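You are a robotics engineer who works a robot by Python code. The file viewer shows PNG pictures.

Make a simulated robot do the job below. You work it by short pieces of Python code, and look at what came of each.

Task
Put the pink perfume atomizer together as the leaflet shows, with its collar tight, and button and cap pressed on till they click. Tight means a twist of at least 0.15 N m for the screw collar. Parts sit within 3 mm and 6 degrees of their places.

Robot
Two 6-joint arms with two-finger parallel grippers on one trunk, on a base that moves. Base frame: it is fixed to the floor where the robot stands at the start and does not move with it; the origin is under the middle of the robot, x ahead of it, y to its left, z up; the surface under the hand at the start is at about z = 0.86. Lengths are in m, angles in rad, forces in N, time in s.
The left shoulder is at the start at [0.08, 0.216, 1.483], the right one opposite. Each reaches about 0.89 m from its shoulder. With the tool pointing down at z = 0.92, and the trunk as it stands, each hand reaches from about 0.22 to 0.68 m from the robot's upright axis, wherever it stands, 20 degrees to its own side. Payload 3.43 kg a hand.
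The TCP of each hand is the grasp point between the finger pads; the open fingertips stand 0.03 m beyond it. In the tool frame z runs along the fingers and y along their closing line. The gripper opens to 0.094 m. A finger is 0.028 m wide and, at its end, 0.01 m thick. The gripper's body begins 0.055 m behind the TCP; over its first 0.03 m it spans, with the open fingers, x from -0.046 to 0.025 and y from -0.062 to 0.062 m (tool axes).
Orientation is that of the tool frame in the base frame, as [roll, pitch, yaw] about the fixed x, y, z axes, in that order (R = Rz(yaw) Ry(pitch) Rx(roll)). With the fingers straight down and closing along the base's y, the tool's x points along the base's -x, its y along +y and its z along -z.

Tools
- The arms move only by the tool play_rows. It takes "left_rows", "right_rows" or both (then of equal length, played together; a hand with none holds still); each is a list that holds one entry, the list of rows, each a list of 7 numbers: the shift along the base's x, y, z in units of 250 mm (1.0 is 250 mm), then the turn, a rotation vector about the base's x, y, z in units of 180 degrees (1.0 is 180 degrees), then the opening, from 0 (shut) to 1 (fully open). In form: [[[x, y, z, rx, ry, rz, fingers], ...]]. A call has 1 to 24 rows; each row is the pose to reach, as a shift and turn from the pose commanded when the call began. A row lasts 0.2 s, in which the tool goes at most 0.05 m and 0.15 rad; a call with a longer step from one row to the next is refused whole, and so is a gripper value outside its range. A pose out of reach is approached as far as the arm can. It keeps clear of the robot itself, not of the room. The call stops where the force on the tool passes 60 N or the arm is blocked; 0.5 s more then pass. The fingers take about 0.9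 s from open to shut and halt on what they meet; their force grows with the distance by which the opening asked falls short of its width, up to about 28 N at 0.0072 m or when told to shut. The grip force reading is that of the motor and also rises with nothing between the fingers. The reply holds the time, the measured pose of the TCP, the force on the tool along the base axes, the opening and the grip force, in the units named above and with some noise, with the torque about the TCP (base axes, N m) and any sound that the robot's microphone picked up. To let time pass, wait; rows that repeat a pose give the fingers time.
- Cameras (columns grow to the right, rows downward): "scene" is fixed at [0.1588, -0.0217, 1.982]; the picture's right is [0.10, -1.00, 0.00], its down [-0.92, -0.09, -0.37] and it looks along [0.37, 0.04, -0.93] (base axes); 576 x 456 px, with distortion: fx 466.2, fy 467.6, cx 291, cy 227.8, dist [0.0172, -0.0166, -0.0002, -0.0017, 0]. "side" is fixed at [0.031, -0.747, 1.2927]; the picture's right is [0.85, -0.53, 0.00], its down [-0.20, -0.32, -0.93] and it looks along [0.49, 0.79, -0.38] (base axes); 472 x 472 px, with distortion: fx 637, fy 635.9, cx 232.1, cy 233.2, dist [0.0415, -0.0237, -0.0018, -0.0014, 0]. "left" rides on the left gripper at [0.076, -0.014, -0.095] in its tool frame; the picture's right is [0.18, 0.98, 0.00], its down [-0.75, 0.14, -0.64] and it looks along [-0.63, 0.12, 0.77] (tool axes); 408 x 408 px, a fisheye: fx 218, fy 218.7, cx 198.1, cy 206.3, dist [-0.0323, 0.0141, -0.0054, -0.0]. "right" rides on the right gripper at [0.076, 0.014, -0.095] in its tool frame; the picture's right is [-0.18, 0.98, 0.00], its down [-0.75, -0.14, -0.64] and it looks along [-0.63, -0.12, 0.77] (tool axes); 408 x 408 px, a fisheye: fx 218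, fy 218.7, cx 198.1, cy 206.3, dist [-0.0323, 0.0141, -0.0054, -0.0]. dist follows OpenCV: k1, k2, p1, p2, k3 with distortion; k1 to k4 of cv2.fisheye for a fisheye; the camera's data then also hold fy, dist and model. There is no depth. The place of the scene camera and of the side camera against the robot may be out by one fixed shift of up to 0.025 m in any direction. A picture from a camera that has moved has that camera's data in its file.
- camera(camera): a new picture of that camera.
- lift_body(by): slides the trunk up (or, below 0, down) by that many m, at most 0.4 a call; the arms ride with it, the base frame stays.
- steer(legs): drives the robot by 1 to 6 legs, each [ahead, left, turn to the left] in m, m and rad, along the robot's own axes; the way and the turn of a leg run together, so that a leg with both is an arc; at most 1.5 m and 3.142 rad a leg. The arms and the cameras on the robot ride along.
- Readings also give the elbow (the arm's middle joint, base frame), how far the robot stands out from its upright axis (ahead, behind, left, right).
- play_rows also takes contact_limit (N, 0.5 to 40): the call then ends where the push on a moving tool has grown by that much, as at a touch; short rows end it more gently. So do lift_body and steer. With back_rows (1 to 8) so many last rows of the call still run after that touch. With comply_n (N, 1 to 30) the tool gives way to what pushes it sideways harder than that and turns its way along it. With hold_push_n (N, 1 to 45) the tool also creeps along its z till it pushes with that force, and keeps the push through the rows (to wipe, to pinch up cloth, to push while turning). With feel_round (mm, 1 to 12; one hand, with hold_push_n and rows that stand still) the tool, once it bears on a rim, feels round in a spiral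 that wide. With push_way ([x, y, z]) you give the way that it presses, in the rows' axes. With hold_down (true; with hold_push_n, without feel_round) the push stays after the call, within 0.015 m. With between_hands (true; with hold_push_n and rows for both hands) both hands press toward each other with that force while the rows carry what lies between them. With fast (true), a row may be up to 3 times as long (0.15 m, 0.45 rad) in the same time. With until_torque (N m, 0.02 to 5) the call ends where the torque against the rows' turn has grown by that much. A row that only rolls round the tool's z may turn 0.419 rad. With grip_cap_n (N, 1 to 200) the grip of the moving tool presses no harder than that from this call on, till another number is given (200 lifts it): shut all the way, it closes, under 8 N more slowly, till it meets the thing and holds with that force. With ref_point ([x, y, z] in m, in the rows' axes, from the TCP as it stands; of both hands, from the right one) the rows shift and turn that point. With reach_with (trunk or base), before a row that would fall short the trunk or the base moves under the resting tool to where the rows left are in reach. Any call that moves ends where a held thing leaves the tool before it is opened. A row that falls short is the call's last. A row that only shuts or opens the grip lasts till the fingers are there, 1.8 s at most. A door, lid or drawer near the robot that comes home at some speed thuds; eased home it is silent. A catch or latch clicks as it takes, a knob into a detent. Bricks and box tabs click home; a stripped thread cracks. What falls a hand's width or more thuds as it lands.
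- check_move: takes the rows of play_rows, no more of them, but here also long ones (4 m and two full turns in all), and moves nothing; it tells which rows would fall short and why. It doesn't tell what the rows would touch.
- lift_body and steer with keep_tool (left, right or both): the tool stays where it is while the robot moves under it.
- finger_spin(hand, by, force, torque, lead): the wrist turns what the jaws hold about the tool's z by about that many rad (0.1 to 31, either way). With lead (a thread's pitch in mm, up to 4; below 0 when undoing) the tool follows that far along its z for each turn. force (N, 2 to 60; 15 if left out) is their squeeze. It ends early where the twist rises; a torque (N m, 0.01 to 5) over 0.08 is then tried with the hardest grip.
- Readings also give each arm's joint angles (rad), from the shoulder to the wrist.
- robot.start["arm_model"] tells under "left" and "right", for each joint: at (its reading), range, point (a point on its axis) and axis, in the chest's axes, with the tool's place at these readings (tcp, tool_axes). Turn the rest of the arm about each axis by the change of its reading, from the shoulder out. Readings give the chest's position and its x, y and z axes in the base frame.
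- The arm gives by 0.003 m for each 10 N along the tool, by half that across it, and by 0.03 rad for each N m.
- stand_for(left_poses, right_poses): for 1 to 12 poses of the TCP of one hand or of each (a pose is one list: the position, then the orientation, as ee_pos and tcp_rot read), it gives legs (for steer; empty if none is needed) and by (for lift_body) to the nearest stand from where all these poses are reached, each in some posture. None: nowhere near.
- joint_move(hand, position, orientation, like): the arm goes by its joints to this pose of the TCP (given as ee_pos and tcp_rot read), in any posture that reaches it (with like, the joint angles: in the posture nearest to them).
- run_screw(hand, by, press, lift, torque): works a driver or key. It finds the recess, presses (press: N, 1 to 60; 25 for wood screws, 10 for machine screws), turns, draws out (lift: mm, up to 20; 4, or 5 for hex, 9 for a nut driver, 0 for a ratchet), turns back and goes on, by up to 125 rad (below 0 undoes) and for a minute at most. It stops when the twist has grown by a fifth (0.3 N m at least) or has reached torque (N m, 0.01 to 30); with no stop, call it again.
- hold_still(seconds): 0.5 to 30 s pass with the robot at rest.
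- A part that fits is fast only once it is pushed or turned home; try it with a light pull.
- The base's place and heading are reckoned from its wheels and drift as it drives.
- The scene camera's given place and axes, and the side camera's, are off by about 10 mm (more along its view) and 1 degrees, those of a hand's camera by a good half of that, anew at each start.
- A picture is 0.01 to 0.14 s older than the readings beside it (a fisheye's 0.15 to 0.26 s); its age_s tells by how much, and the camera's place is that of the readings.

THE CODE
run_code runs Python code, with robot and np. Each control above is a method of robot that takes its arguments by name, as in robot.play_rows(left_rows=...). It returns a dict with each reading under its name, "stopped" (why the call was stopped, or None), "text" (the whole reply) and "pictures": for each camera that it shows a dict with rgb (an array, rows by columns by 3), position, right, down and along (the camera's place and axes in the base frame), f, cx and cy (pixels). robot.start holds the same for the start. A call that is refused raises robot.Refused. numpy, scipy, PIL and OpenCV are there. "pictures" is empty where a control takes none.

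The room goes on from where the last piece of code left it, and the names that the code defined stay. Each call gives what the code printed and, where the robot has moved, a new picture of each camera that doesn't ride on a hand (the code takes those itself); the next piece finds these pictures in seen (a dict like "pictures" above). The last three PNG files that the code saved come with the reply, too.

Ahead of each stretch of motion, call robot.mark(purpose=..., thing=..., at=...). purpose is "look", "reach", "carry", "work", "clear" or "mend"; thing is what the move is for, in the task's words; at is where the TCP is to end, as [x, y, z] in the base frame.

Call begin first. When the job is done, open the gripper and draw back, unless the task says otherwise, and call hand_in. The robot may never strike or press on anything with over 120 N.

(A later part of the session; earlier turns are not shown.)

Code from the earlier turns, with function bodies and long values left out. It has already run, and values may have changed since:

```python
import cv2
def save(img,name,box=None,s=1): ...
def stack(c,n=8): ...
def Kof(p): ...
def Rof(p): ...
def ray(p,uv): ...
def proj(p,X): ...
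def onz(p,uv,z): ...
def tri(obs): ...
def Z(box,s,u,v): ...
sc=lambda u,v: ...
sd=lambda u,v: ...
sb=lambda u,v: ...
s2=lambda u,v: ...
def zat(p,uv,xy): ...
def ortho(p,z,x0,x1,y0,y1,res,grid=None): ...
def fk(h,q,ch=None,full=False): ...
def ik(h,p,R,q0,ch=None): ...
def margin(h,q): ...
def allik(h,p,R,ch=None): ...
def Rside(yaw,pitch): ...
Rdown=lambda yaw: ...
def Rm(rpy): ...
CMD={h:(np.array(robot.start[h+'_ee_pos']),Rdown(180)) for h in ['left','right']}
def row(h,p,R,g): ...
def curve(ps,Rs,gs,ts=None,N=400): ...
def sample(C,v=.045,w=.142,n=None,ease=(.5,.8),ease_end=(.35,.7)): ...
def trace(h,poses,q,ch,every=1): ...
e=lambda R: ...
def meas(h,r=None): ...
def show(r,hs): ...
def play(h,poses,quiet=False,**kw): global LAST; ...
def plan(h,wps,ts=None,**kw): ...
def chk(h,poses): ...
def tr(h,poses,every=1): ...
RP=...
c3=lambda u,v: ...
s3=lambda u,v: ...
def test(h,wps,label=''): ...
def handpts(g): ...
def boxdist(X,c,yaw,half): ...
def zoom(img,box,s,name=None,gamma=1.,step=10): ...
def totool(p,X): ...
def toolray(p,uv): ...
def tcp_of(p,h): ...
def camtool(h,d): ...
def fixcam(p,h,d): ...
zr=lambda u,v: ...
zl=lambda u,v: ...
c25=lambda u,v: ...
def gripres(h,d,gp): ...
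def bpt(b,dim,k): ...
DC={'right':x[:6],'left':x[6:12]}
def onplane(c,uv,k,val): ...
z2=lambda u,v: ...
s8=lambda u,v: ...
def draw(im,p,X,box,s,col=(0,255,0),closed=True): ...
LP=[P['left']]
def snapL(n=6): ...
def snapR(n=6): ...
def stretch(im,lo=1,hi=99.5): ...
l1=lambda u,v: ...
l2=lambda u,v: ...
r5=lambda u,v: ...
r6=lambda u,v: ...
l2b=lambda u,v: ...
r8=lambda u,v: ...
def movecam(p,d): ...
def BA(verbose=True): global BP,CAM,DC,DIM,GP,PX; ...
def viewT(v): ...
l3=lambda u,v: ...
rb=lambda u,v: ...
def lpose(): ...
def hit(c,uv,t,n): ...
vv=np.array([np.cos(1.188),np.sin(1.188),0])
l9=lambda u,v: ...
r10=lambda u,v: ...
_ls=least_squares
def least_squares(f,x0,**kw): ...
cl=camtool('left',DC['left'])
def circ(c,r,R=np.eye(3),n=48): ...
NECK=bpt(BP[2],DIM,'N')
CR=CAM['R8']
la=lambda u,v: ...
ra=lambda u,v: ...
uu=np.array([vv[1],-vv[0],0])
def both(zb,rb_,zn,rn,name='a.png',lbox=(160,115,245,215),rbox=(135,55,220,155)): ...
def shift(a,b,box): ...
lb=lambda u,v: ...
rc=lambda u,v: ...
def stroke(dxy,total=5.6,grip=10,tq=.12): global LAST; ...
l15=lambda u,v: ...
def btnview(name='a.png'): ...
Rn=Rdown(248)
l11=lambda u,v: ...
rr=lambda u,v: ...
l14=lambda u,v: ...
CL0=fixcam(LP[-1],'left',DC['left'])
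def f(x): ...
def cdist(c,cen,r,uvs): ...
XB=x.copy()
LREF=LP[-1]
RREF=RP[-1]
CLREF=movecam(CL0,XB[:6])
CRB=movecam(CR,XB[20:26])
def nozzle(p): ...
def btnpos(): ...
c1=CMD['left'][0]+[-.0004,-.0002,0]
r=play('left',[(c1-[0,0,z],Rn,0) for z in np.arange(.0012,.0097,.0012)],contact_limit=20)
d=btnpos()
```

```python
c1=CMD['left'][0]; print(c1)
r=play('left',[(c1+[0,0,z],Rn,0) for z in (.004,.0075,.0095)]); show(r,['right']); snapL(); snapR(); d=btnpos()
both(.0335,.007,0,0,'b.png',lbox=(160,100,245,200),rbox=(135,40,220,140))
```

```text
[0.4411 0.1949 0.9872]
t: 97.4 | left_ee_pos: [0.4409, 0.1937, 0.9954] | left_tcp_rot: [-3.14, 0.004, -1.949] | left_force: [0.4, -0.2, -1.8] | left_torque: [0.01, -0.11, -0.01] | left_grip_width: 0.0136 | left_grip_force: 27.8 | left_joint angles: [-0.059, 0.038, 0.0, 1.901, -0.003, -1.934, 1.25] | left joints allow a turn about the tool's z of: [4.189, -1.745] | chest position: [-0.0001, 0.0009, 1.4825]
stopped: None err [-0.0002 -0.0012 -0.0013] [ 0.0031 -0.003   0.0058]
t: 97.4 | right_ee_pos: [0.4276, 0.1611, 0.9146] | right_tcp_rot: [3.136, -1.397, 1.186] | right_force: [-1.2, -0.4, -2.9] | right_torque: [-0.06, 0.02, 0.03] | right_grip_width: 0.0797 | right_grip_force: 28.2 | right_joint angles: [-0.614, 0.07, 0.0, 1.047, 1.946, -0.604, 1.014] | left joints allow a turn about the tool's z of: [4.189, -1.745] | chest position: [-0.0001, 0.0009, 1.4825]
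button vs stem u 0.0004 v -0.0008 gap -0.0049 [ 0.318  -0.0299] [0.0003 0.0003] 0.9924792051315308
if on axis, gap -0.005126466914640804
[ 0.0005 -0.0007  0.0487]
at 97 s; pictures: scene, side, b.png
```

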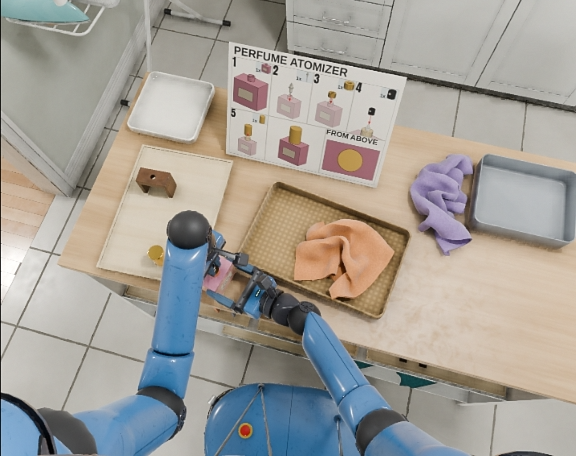

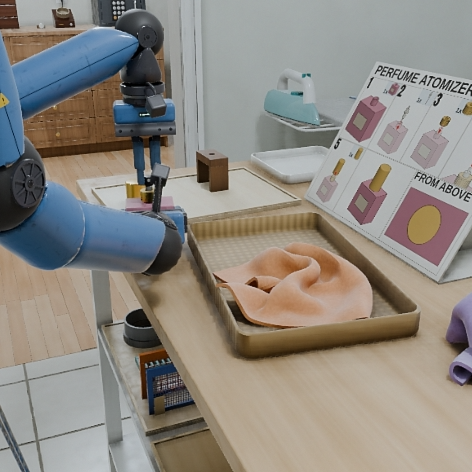

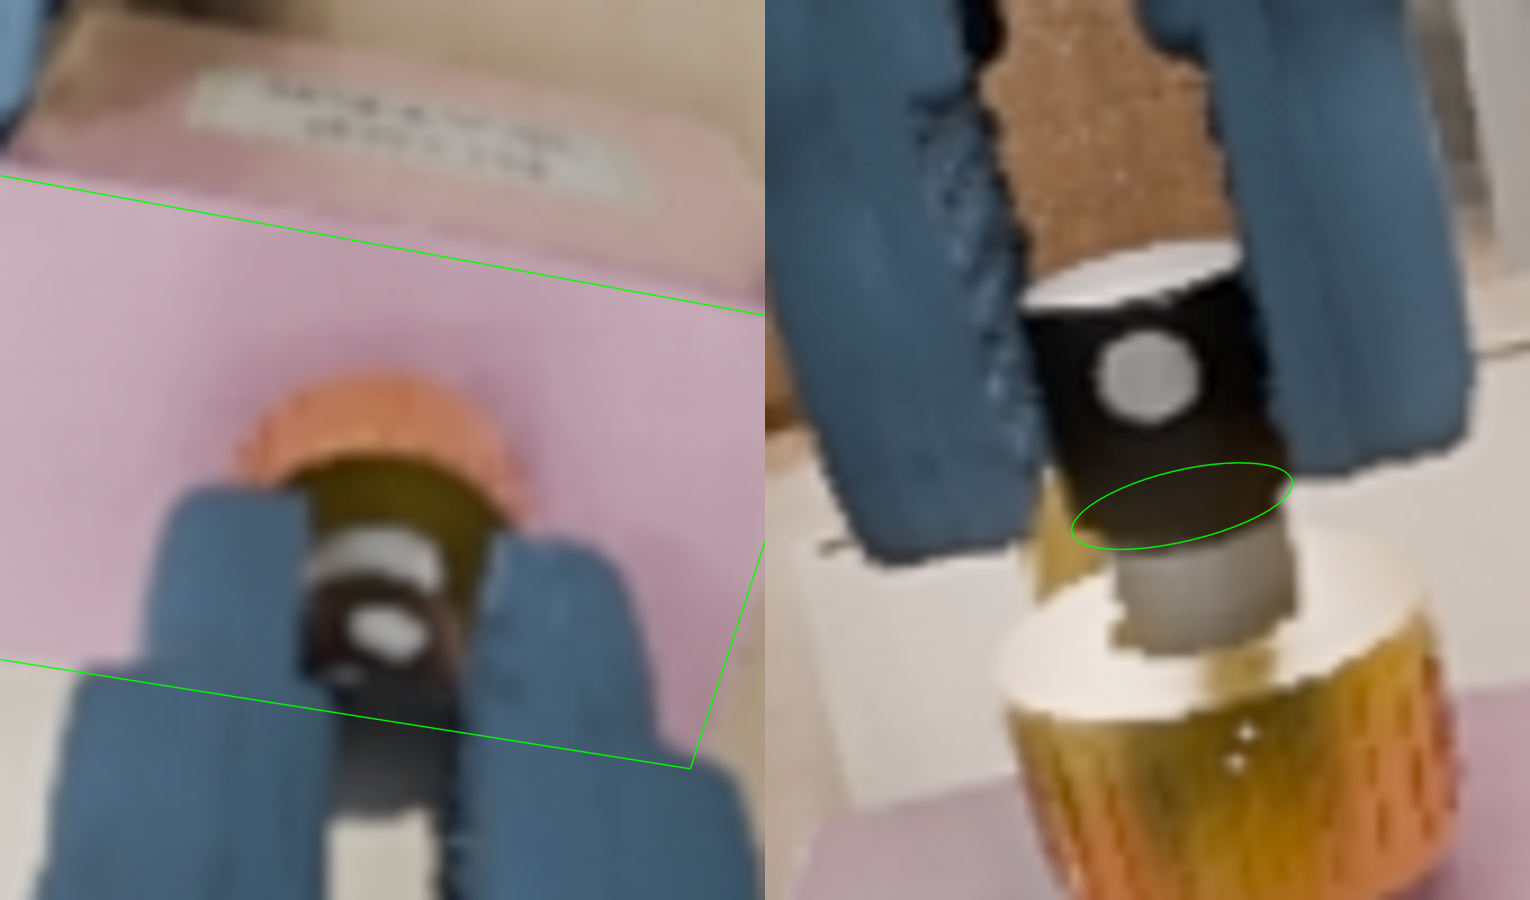

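```python
c=CMD['left'][0]; CP=PX['cap']; print(CP)
p1=[(c,Rn,.36),(c+.006*vv+[0,0,.004],Rn,.42),(c+.026*vv+[0,0,.009],Rn,.5)]
poses=sample(curve([p1[-1][0],[.472,.31,.99],[CP[0],CP[1],.962]],[Rn]*3,[.5,.62,.62]),v=.04,ease=(.8,),ease_end=(.2,.5,.8))
if chk('left',p1+poses+[(np.array([CP[0],CP[1],.903]),Rn,.5),(np.array([.441,.1945,1.0165]),Rn,.4)]):
    robot.mark(purpose='clear',thing='button',at=list(p1[-1][0])); play('left',p1,True)
    robot.mark(purpose='reach',thing='cap',at=[CP[0],CP[1],.903]); play('left',poses)
    snapL(); snapR(); RBTN=RP[-1]; t,R=lpose()
    a=zoom(LP[-1]['rgb'],(155,100,245,210),9).copy(); draw(a,cl,circ([0,0,t[2]-CP[2]],.018),(155,100),9)
    save(np.hstack([a,zoom(RP[-1]['rgb'],(135,45,225,155),9)]),'a.png'); print(nozzle(RP[-1]),nozzle(RP[-2]))
```

```text
[0.4796 0.3465 0.9199]
11 rows: every row is in reach
t: 100.8 | left_ee_pos: [0.479, 0.3474, 0.9621] | left_tcp_rot: [-3.141, 0.002, -1.948] | left_force: [0.8, 0.1, 0.7] | left_torque: [-0.02, 0.02, 0.01] | left_grip_width: 0.0578 | left_grip_force: 0.2 | left_joint angles: [0.316, 0.18, 0.0, 1.614, -0.002, -1.794, 0.874] | left joints allow a turn about the tool's z of: [3.84, -2.094] | chest position: [-0.0003, 0.0007, 1.4828]
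stopped: None err [-0.0006  0.0009  0.0001] [ 0.0016 -0.0013  0.0068]
(array([176.9  ,  81.425]), 0.9904232621192932) (array([176.9  ,  81.425]), 0.9924792051315308)
at 101 s; pictures: scene, side, a.png
```

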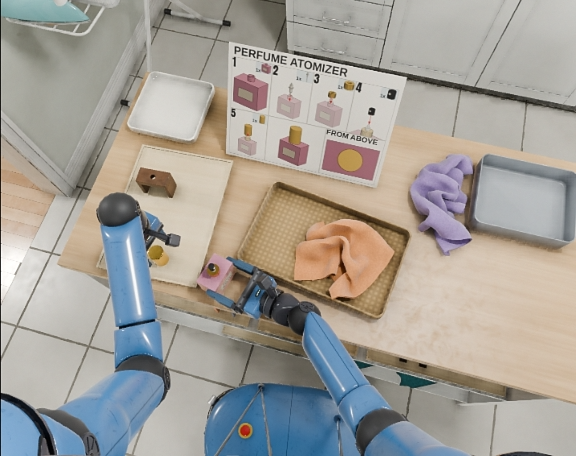

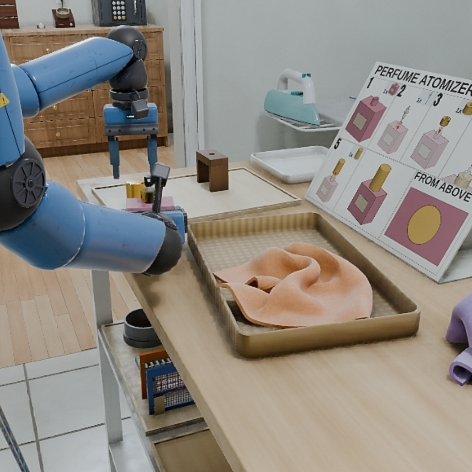

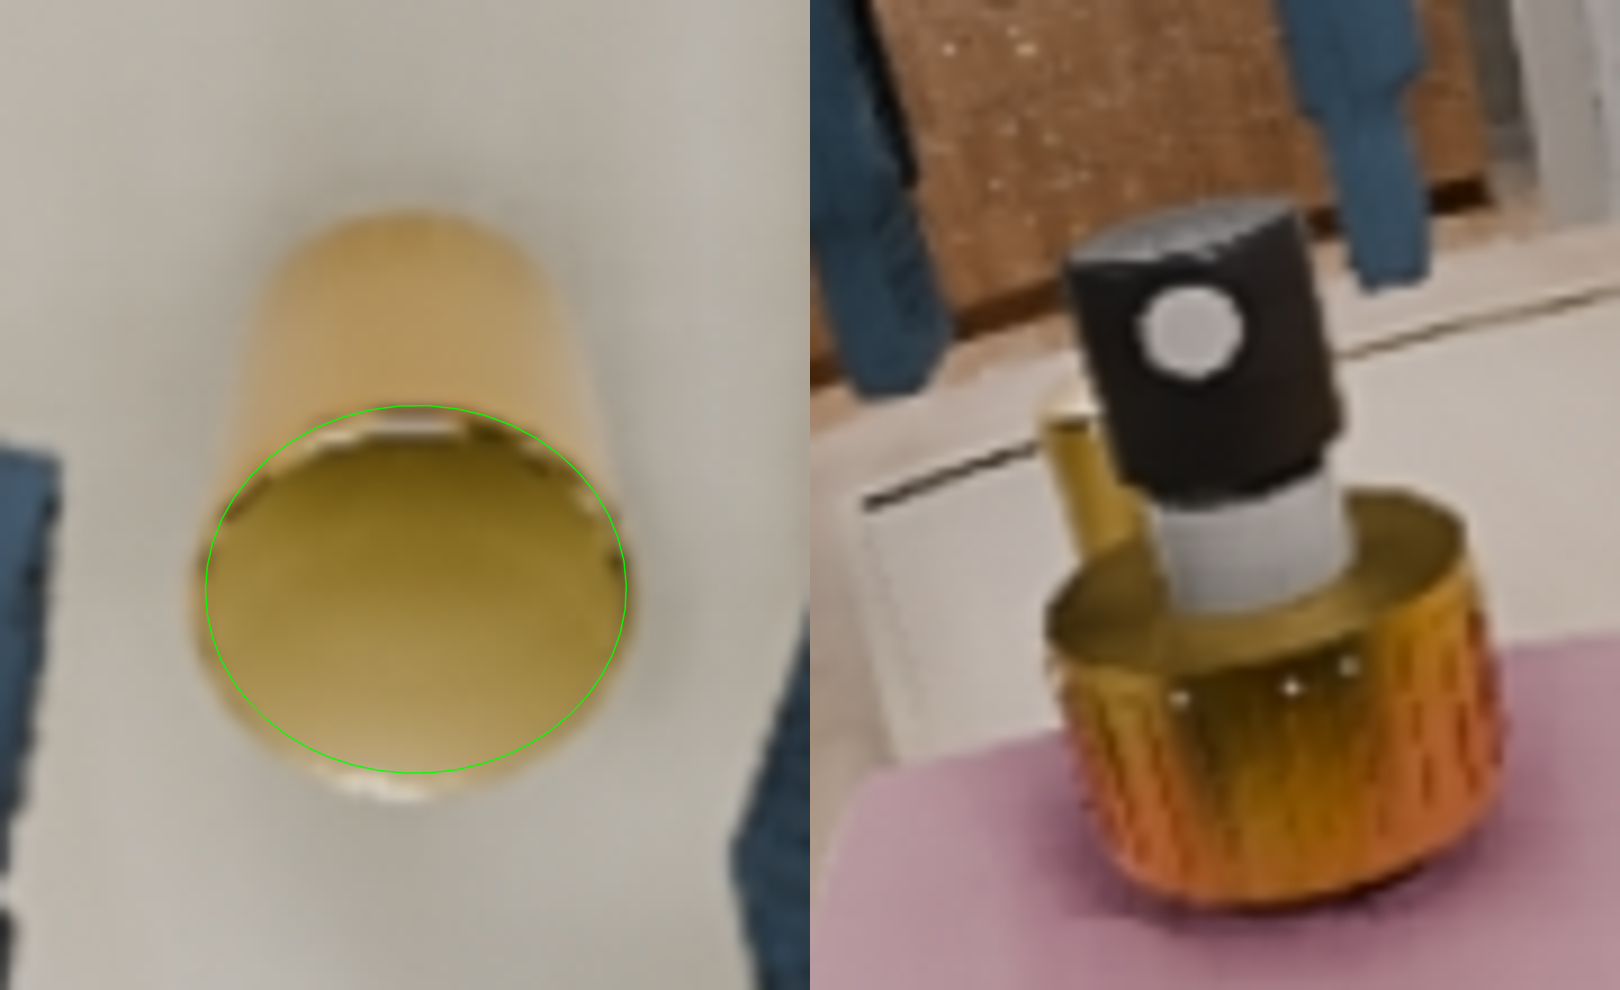

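```python
tg=CMD['left'][0]-.0013*Rn[:,0]; tg[2]=.9032
play('left',plan('left',[(tg,Rn,.6)],v=.02,ease_end=(.25,.6))+[(tg,Rn,0)]); snapL(); snapR(); t,R=lpose()
ZC=t[2]-CP[2]; ZB=t[2]-.8685; print(ZC,ZB)
a=zoom(LP[-1]['rgb'],(150,135,260,245),9).copy(); draw(a,cl,circ([0,0,ZC],.019),(150,135),9); draw(a,cl,circ([0,0,ZB],.019),(150,135),9); save(a,'a.png')
```

```text
t: 102.9 | left_ee_pos: [0.4794, 0.3479, 0.9027] | left_tcp_rot: [3.141, 0.0, -1.948] | left_force: [0.4, -0.4, -0.1] | left_torque: [-0.04, -0.01, 0.06] | left_grip_width: 0.0372 | left_grip_force: 28.0 | left_joint angles: [0.319, 0.185, 0.0, 1.424, -0.002, -1.611, 0.873] | left joints allow a turn about the tool's z of: [3.84, -2.094] | chest position: [-0.0003, 0.0008, 1.4828]
stopped: None err [-0.0007  0.0002 -0.0005] [0.0002 0.0006 0.0068]
-0.016982551215905417 0.034417753939930185
at 103 s; pictures: scene, side, a.png
```

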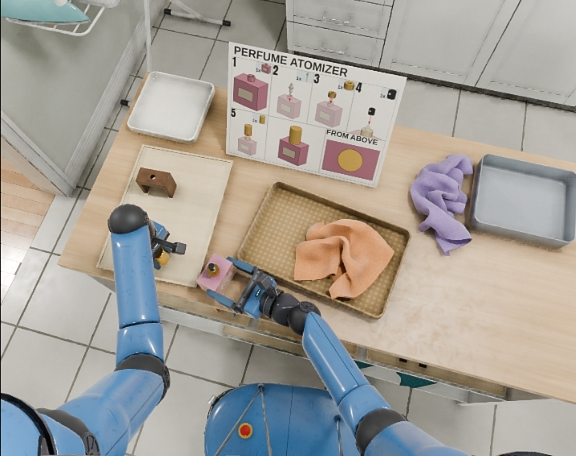

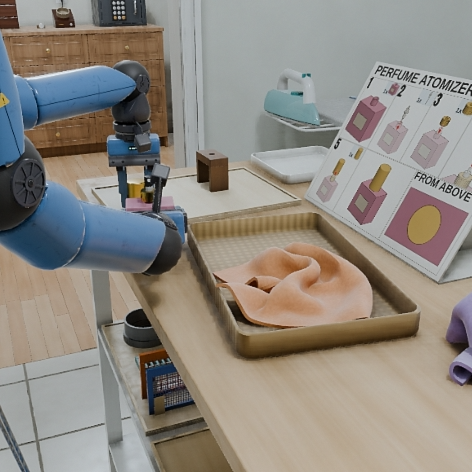

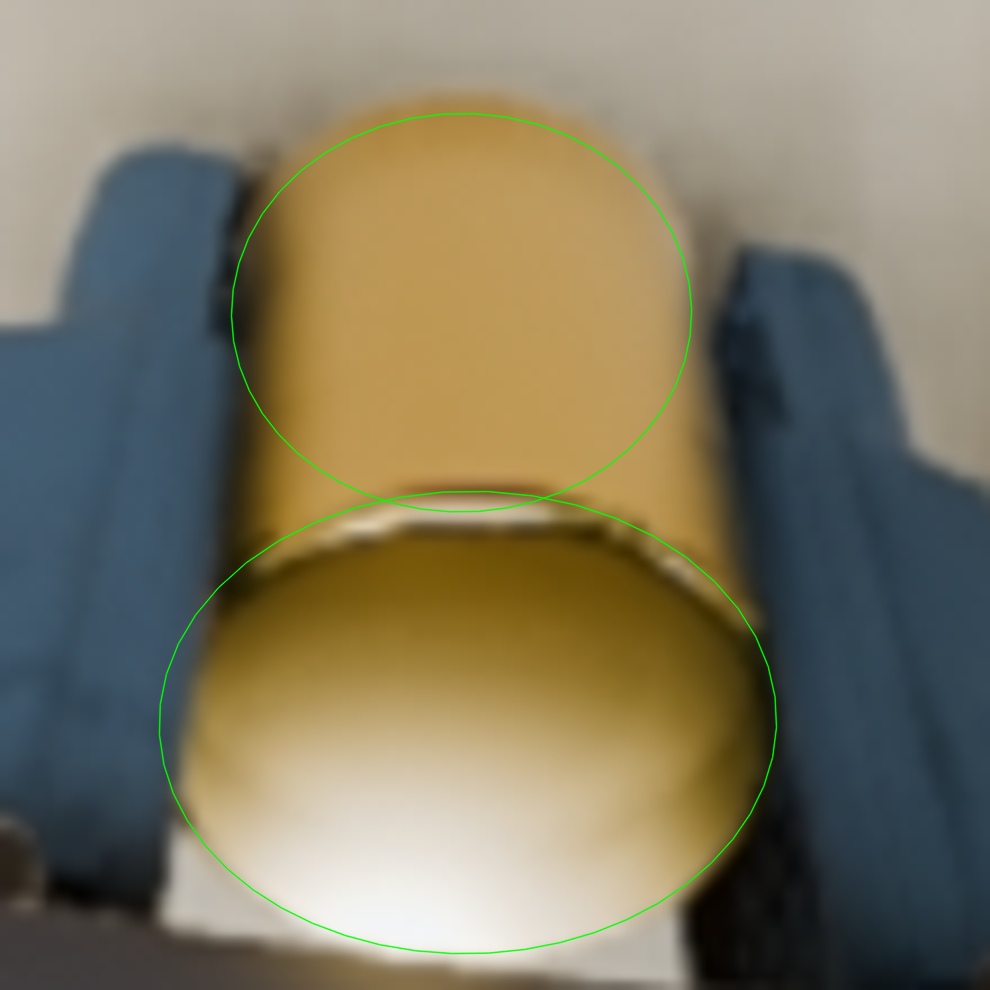

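```python
print('before: bottom near edge',onplane(cl,Z((155,100),9,412,207),2,.962-.8685),'top edges',onplane(cl,Z((155,100),9,412,405),2,.962-CP[2]),onplane(cl,Z((155,100),9,412,800),2,.962-CP[2]))
print('now: bottom near edge',onplane(cl,Z((150,135),9,462,92),2,ZB))
pk=np.array([.441,.1948,1.0168])
poses=plan('left',[([.477,.335,.96],Rn,0),([.466,.29,1.015],Rn,0),(pk+.04*vv+[0,0,.004],Rn,0)],v=.04,ease=(.35,.7),ease_end=(.5,.8))
if chk('left',poses+[(pk,Rn,0)]):
    robot.mark(purpose='carry',thing='cap',at=[.441,.195,.97])
    play('left',poses); snapL(); snapR(); t,R=lpose()
    b=zoom(RP[-1]['rgb'],(115,0,235,130),9,gamma=.8).copy(); draw(b,CRB,circ(t+R@[0,0,ZB],.019),(115,0),9); save(b,'a.png')
```

```text
before: bottom near edge [ 0.0185 -0.0034  0.0935] top edges [ 0.0173 -0.0035  0.0421] [-0.0212  0.0036  0.0421]
now: bottom near edge [ 0.0204 -0.0038  0.0344]
8 rows: every row is in reach
t: 104.8 | left_ee_pos: [0.4572, 0.2312, 1.0216] | left_tcp_rot: [3.14, 0.0, -1.952] | left_force: [0.5, 0.7, -1.1] | left_torque: [-0.01, 0.01, 0.01] | left_grip_width: 0.0372 | left_grip_force: 27.7 | left_joint angles: [0.038, 0.105, 0.0, 1.906, -0.002, -2.012, 1.154] | left joints allow a turn about the tool's z of: [4.014, -1.745] | chest position: [-0.0002, 0.0007, 1.4828]
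stopped: None err [ 0.0013 -0.0007  0.0008] [0.0006 0.0015 0.0028]
at 105 s; pictures: scene, side, a.png
```

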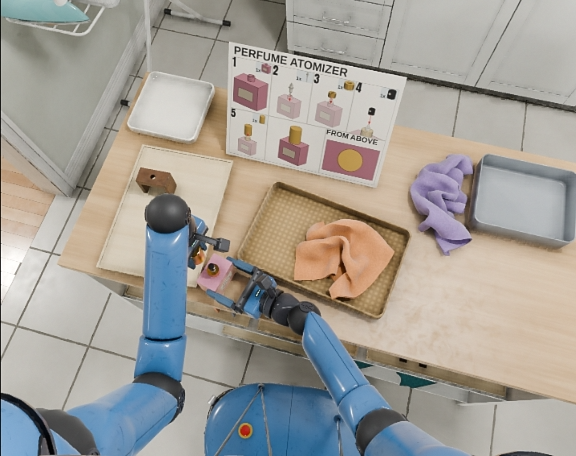

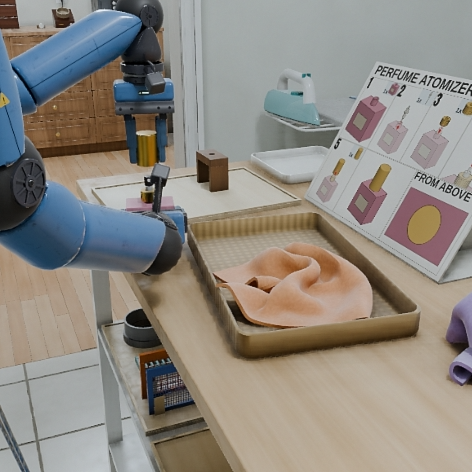

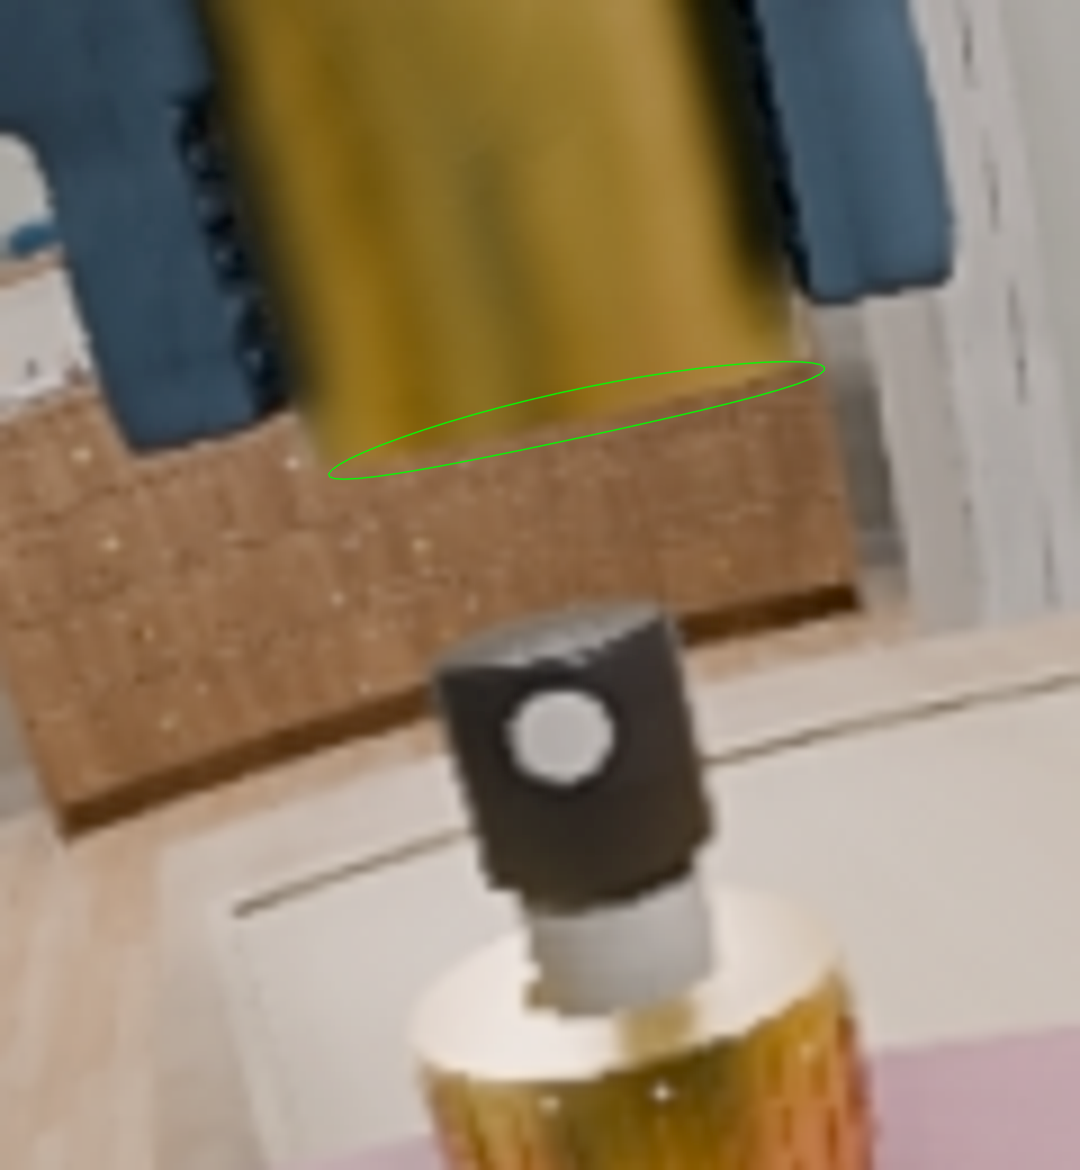

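```python
pk=np.array([.4413,.1953,1.0162])
poses=[(pk+.025*vv+[0,0,.003],Rn,0),(pk+.009*vv+[0,0,.001],Rn,0),(pk+.002*vv-[0,0,.004],Rn,0),(pk-[0,0,.014],Rn,0),(pk-[0,0,.022],Rn,0),(pk-[0,0,.0255],Rn,0)]
play('left',poses); snapL(); snapR()
def capview():
    t,R=lpose(); print(t-NECK)
    zoom(LP[-1]['rgb'],(135,105,275,215),10,'a.png')
    b=zoom(RP[-1]['rgb'],(115,40,245,160),9,gamma=.8).copy(); draw(b,CRB,circ([NECK[0],NECK[1],t[2]-.0333],.019),(115,40),9); save(b,'b.png')
capview()
```

```text
t: 106.4 | left_ee_pos: [0.441, 0.1956, 0.9908] | left_tcp_rot: [3.141, 0.0, -1.952] | left_force: [0.3, -0.3, 0.4] | left_torque: [-0.04, 0.01, 0.0] | left_grip_width: 0.0372 | left_grip_force: 28.1 | left_joint angles: [-0.058, 0.038, 0.0, 1.881, -0.002, -1.922, 1.25] | left joints allow a turn about the tool's z of: [4.189, -1.745] | chest position: [-0.0003, 0.0008, 1.4828]
stopped: None err [-0.0003  0.0003  0.0001] [0.0002 0.0005 0.0028]
[0.001  0.001  0.0435]
at 106 s; pictures: scene, side, a.png, b.png
```

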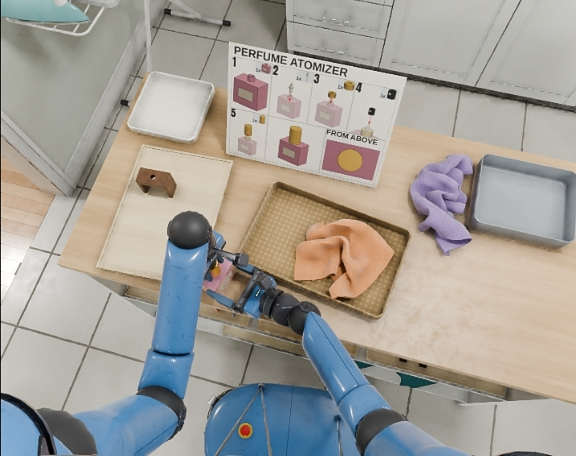

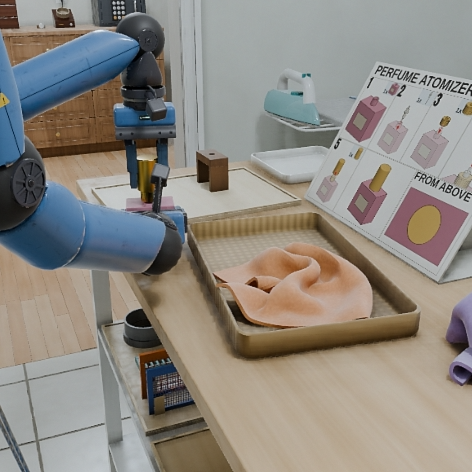

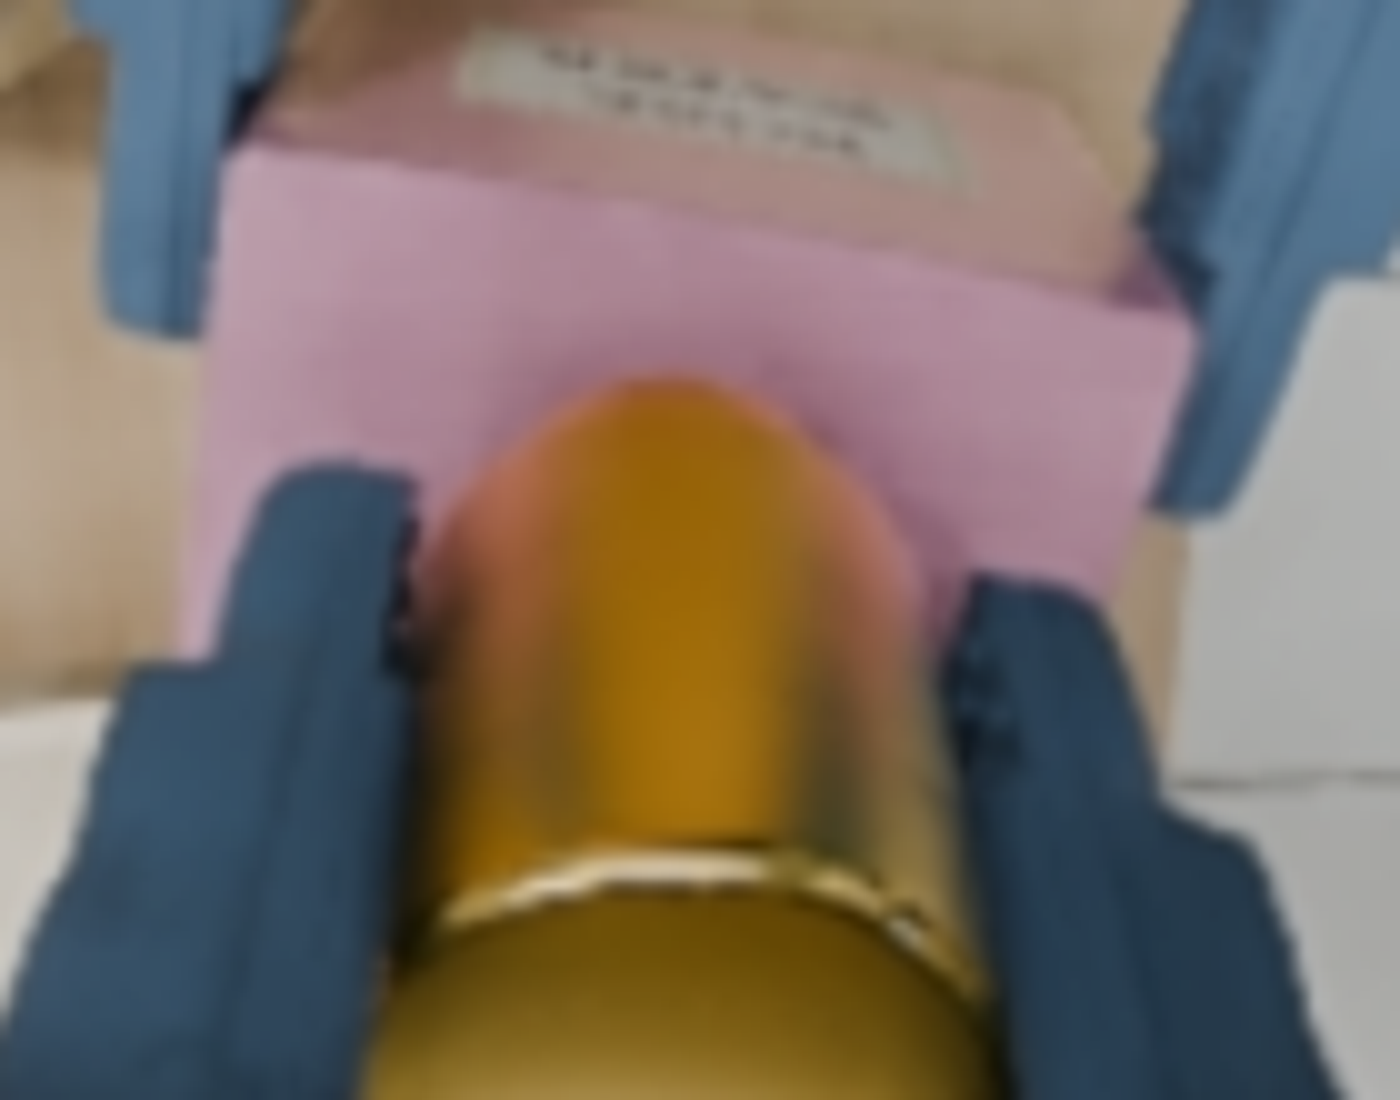

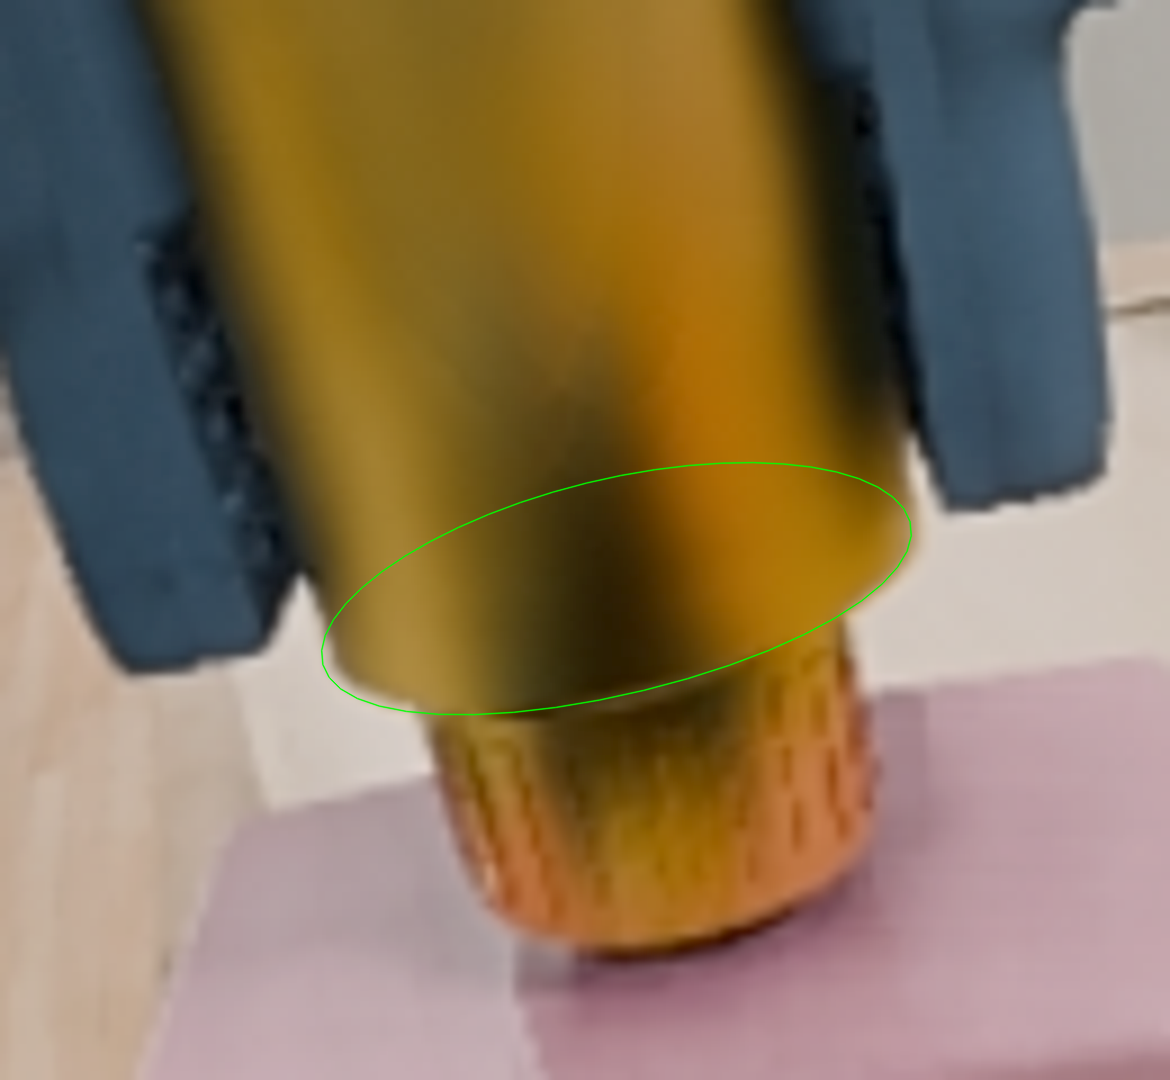

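```python
l10=lambda u,v:Z((135,105),10,u,v); t,R=lpose(); h=t[2]-NECK[2]+.0146
A_=onplane(cl,l10(228,141),2,h);B_=onplane(cl,l10(1202,320),2,h); bc=(A_+B_)/2-[DIM[1]/2+.0004,0,0]
e_=onplane(cl,l10(665,375),2,.0335); cx=np.hypot(e_[0],e_[1])-.0194
print(A_,B_,bc,cx)
dx=np.clip(bc[0]-cx,-.002,.002); print(dx)
c1=CMD['left'][0]+.7*dx*Rn[:,0]-.0002*uu
r=play('left',[(c1-[0,0,z],Rn,0) for z in (.001,.003,.006,.009,.012,.015,.018,.02,.022,.024)],contact_limit=4); snapL(); snapR()
if r['stopped']: CMD['left']=(np.r_[c1[:2],lpose()[0][2]],Rn)
capview()
```

```text
[ 0.0274 -0.0391  0.0581] [0.0269 0.0398 0.0581] [0.0014 0.0003 0.0581] 0.0038465899489040847
-0.002
t: 109.2 | left_ee_pos: [0.4425, 0.1962, 0.968] | left_tcp_rot: [3.141, 0.0, -1.952] | left_force: [0.1, 0.3, 1.1] | left_torque: [0.0, -0.04, -0.01] | left_grip_width: 0.0372 | left_grip_force: 28.2 | left_joint angles: [-0.052, 0.024, 0.0, 1.826, -0.002, -1.85, 1.244] | left joints allow a turn about the tool's z of: [4.189, -1.745] | chest position: [-0.0002, 0.0008, 1.4828] | stopped in row 10 (left hand): the force on the tool changed by as much as was asked; the commanded pose now lies on the row's line, as far along as the tool got
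stopped: stopped in row 10 (left hand): the force on the tool changed by as much as was asked; the commanded pose now lies on the row's line, as far along as the tool got err [ 0.0009 -0.0005  0.0013] [0.0002 0.0005 0.0028]
[0.0016 0.0023 0.0205]
at 109 s; pictures: scene, side, a.png, b.png
```

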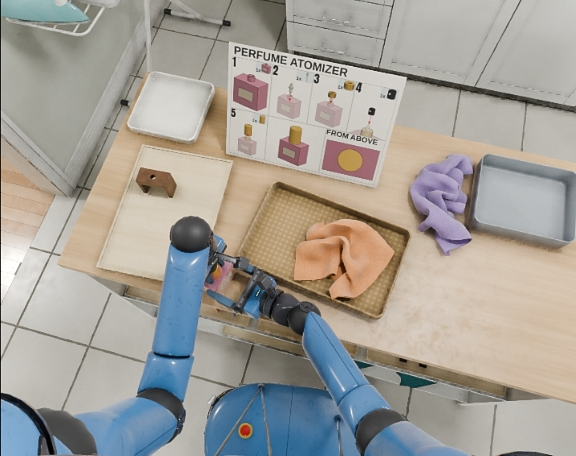

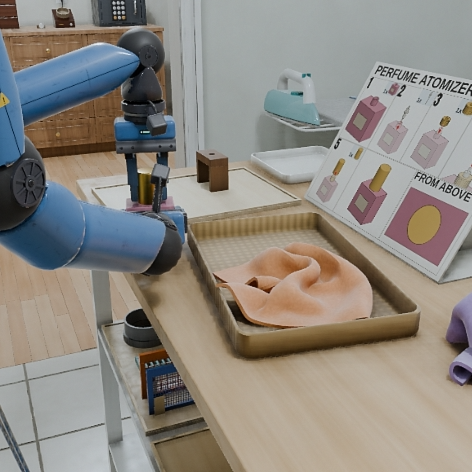

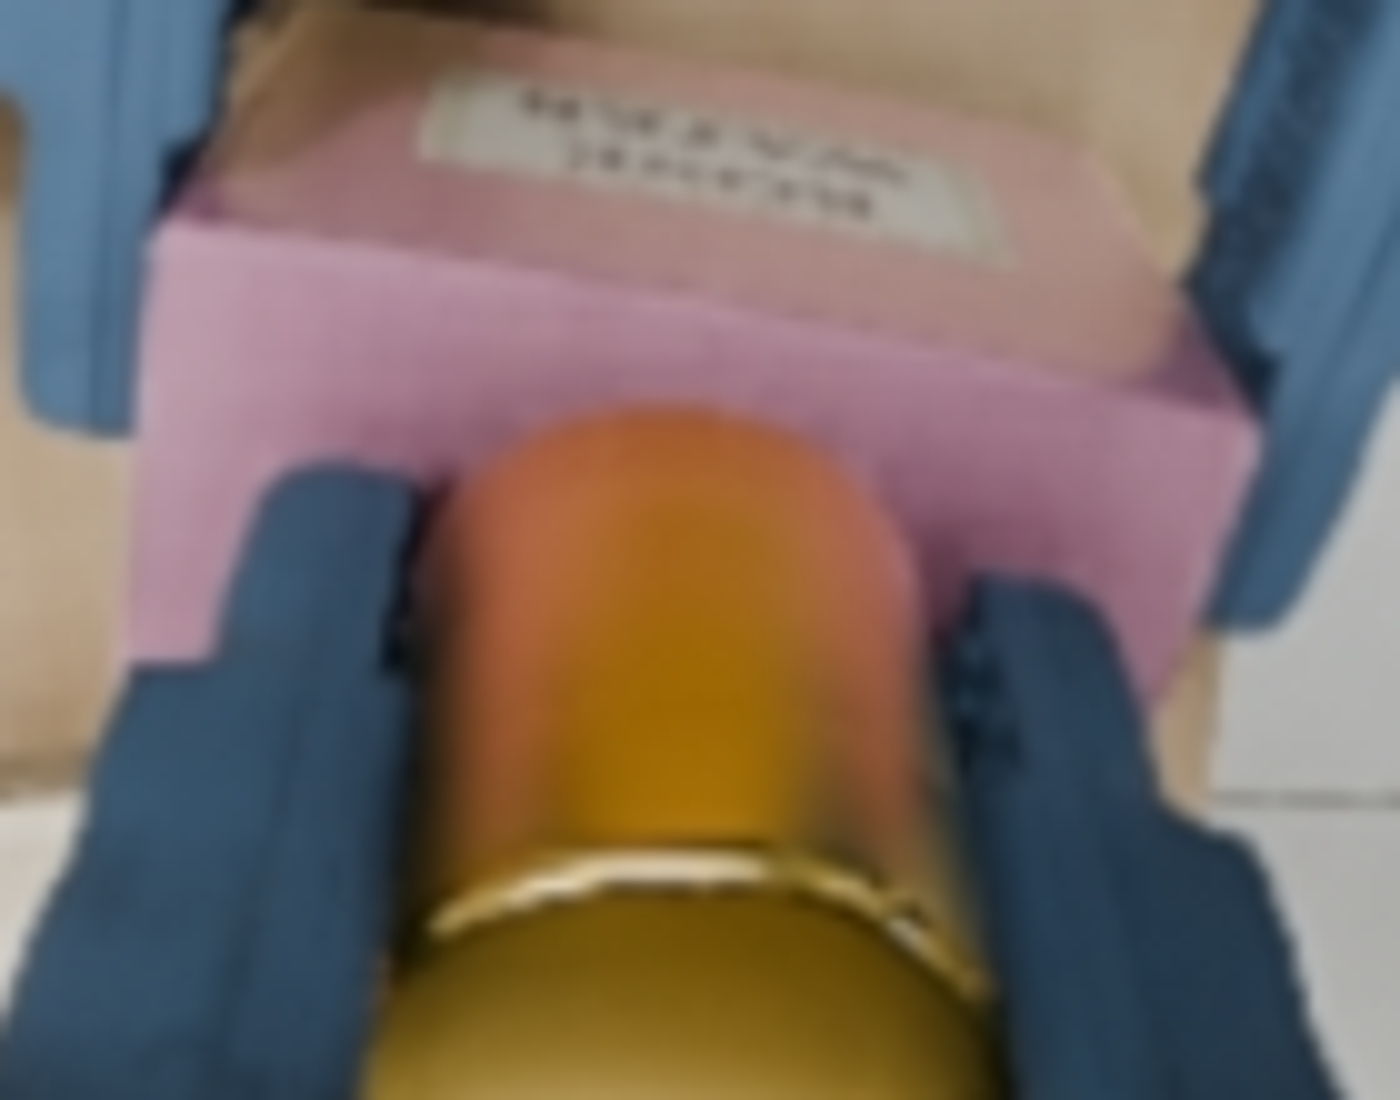

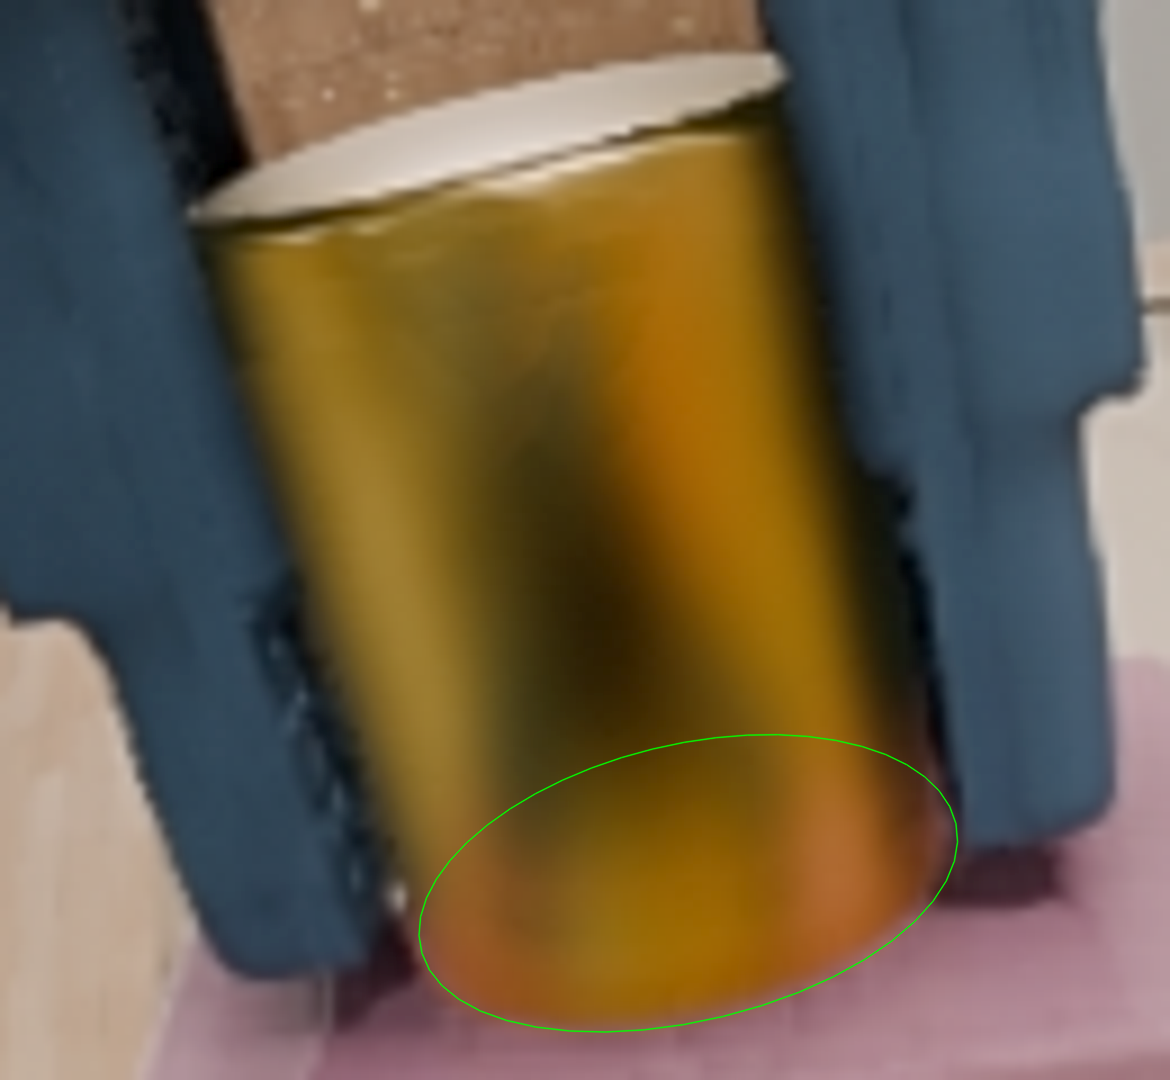

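```python
t,R=lpose(); h=t[2]-NECK[2]+.0146
A_=onplane(cl,l10(152,217),2,h);B_=onplane(cl,l10(1268,425),2,h); bc=(A_+B_)/2-[DIM[1]/2+.0004,0,0]
e_=onplane(cl,l10(665,402),2,.0335); cx=np.hypot(e_[0],e_[1])-.0194; print(bc,cx)
c1=CMD['left'][0]+np.clip(.6*(bc[0]-cx),-.001,.001)*Rn[:,0]
robot.mark(purpose='work',thing='cap',at=list(c1-[0,0,.002]))
r=play('left',[(c1-[0,0,z],Rn,0) for z in np.arange(.0012,.0097,.0012)],contact_limit=22); snapL(); snapR()
if r['stopped']: CMD['left']=(np.r_[c1[:2],lpose()[0][2]],Rn)
capview()
```

```text
[ 0.0024 -0.0007  0.0351] 0.0018036535075839424
t: 111.7 | left_ee_pos: [0.4422, 0.1963, 0.9664] | left_tcp_rot: [-3.141, 0.003, -1.947] | left_force: [1.5, 2.5, 2.0] | left_torque: [0.1, -0.07, -0.01] | left_grip_width: 0.0372 | left_grip_force: 28.1 | left_joint angles: [-0.056, 0.028, 0.0, 1.819, -0.003, -1.845, 1.248] | left joints allow a turn about the tool's z of: [4.189, -1.745] | chest position: [0.0007, 0.0007, 1.4822] | heard: snap | stopped in row 8 (left hand): the force on the tool changed by as much as was asked; the commanded pose now lies on the row's line, as far along as the tool got
stopped: stopped in row 8 (left hand): the force on the tool changed by as much as was asked; the commanded pose now lies on the row's line, as far along as the tool got err [ 0.0007 -0.0001  0.0088] [ 0.0026 -0.0017  0.0078]
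[0.0017 0.0016 0.0192]
at 112 s; pictures: scene, side, a.png, b.png
```

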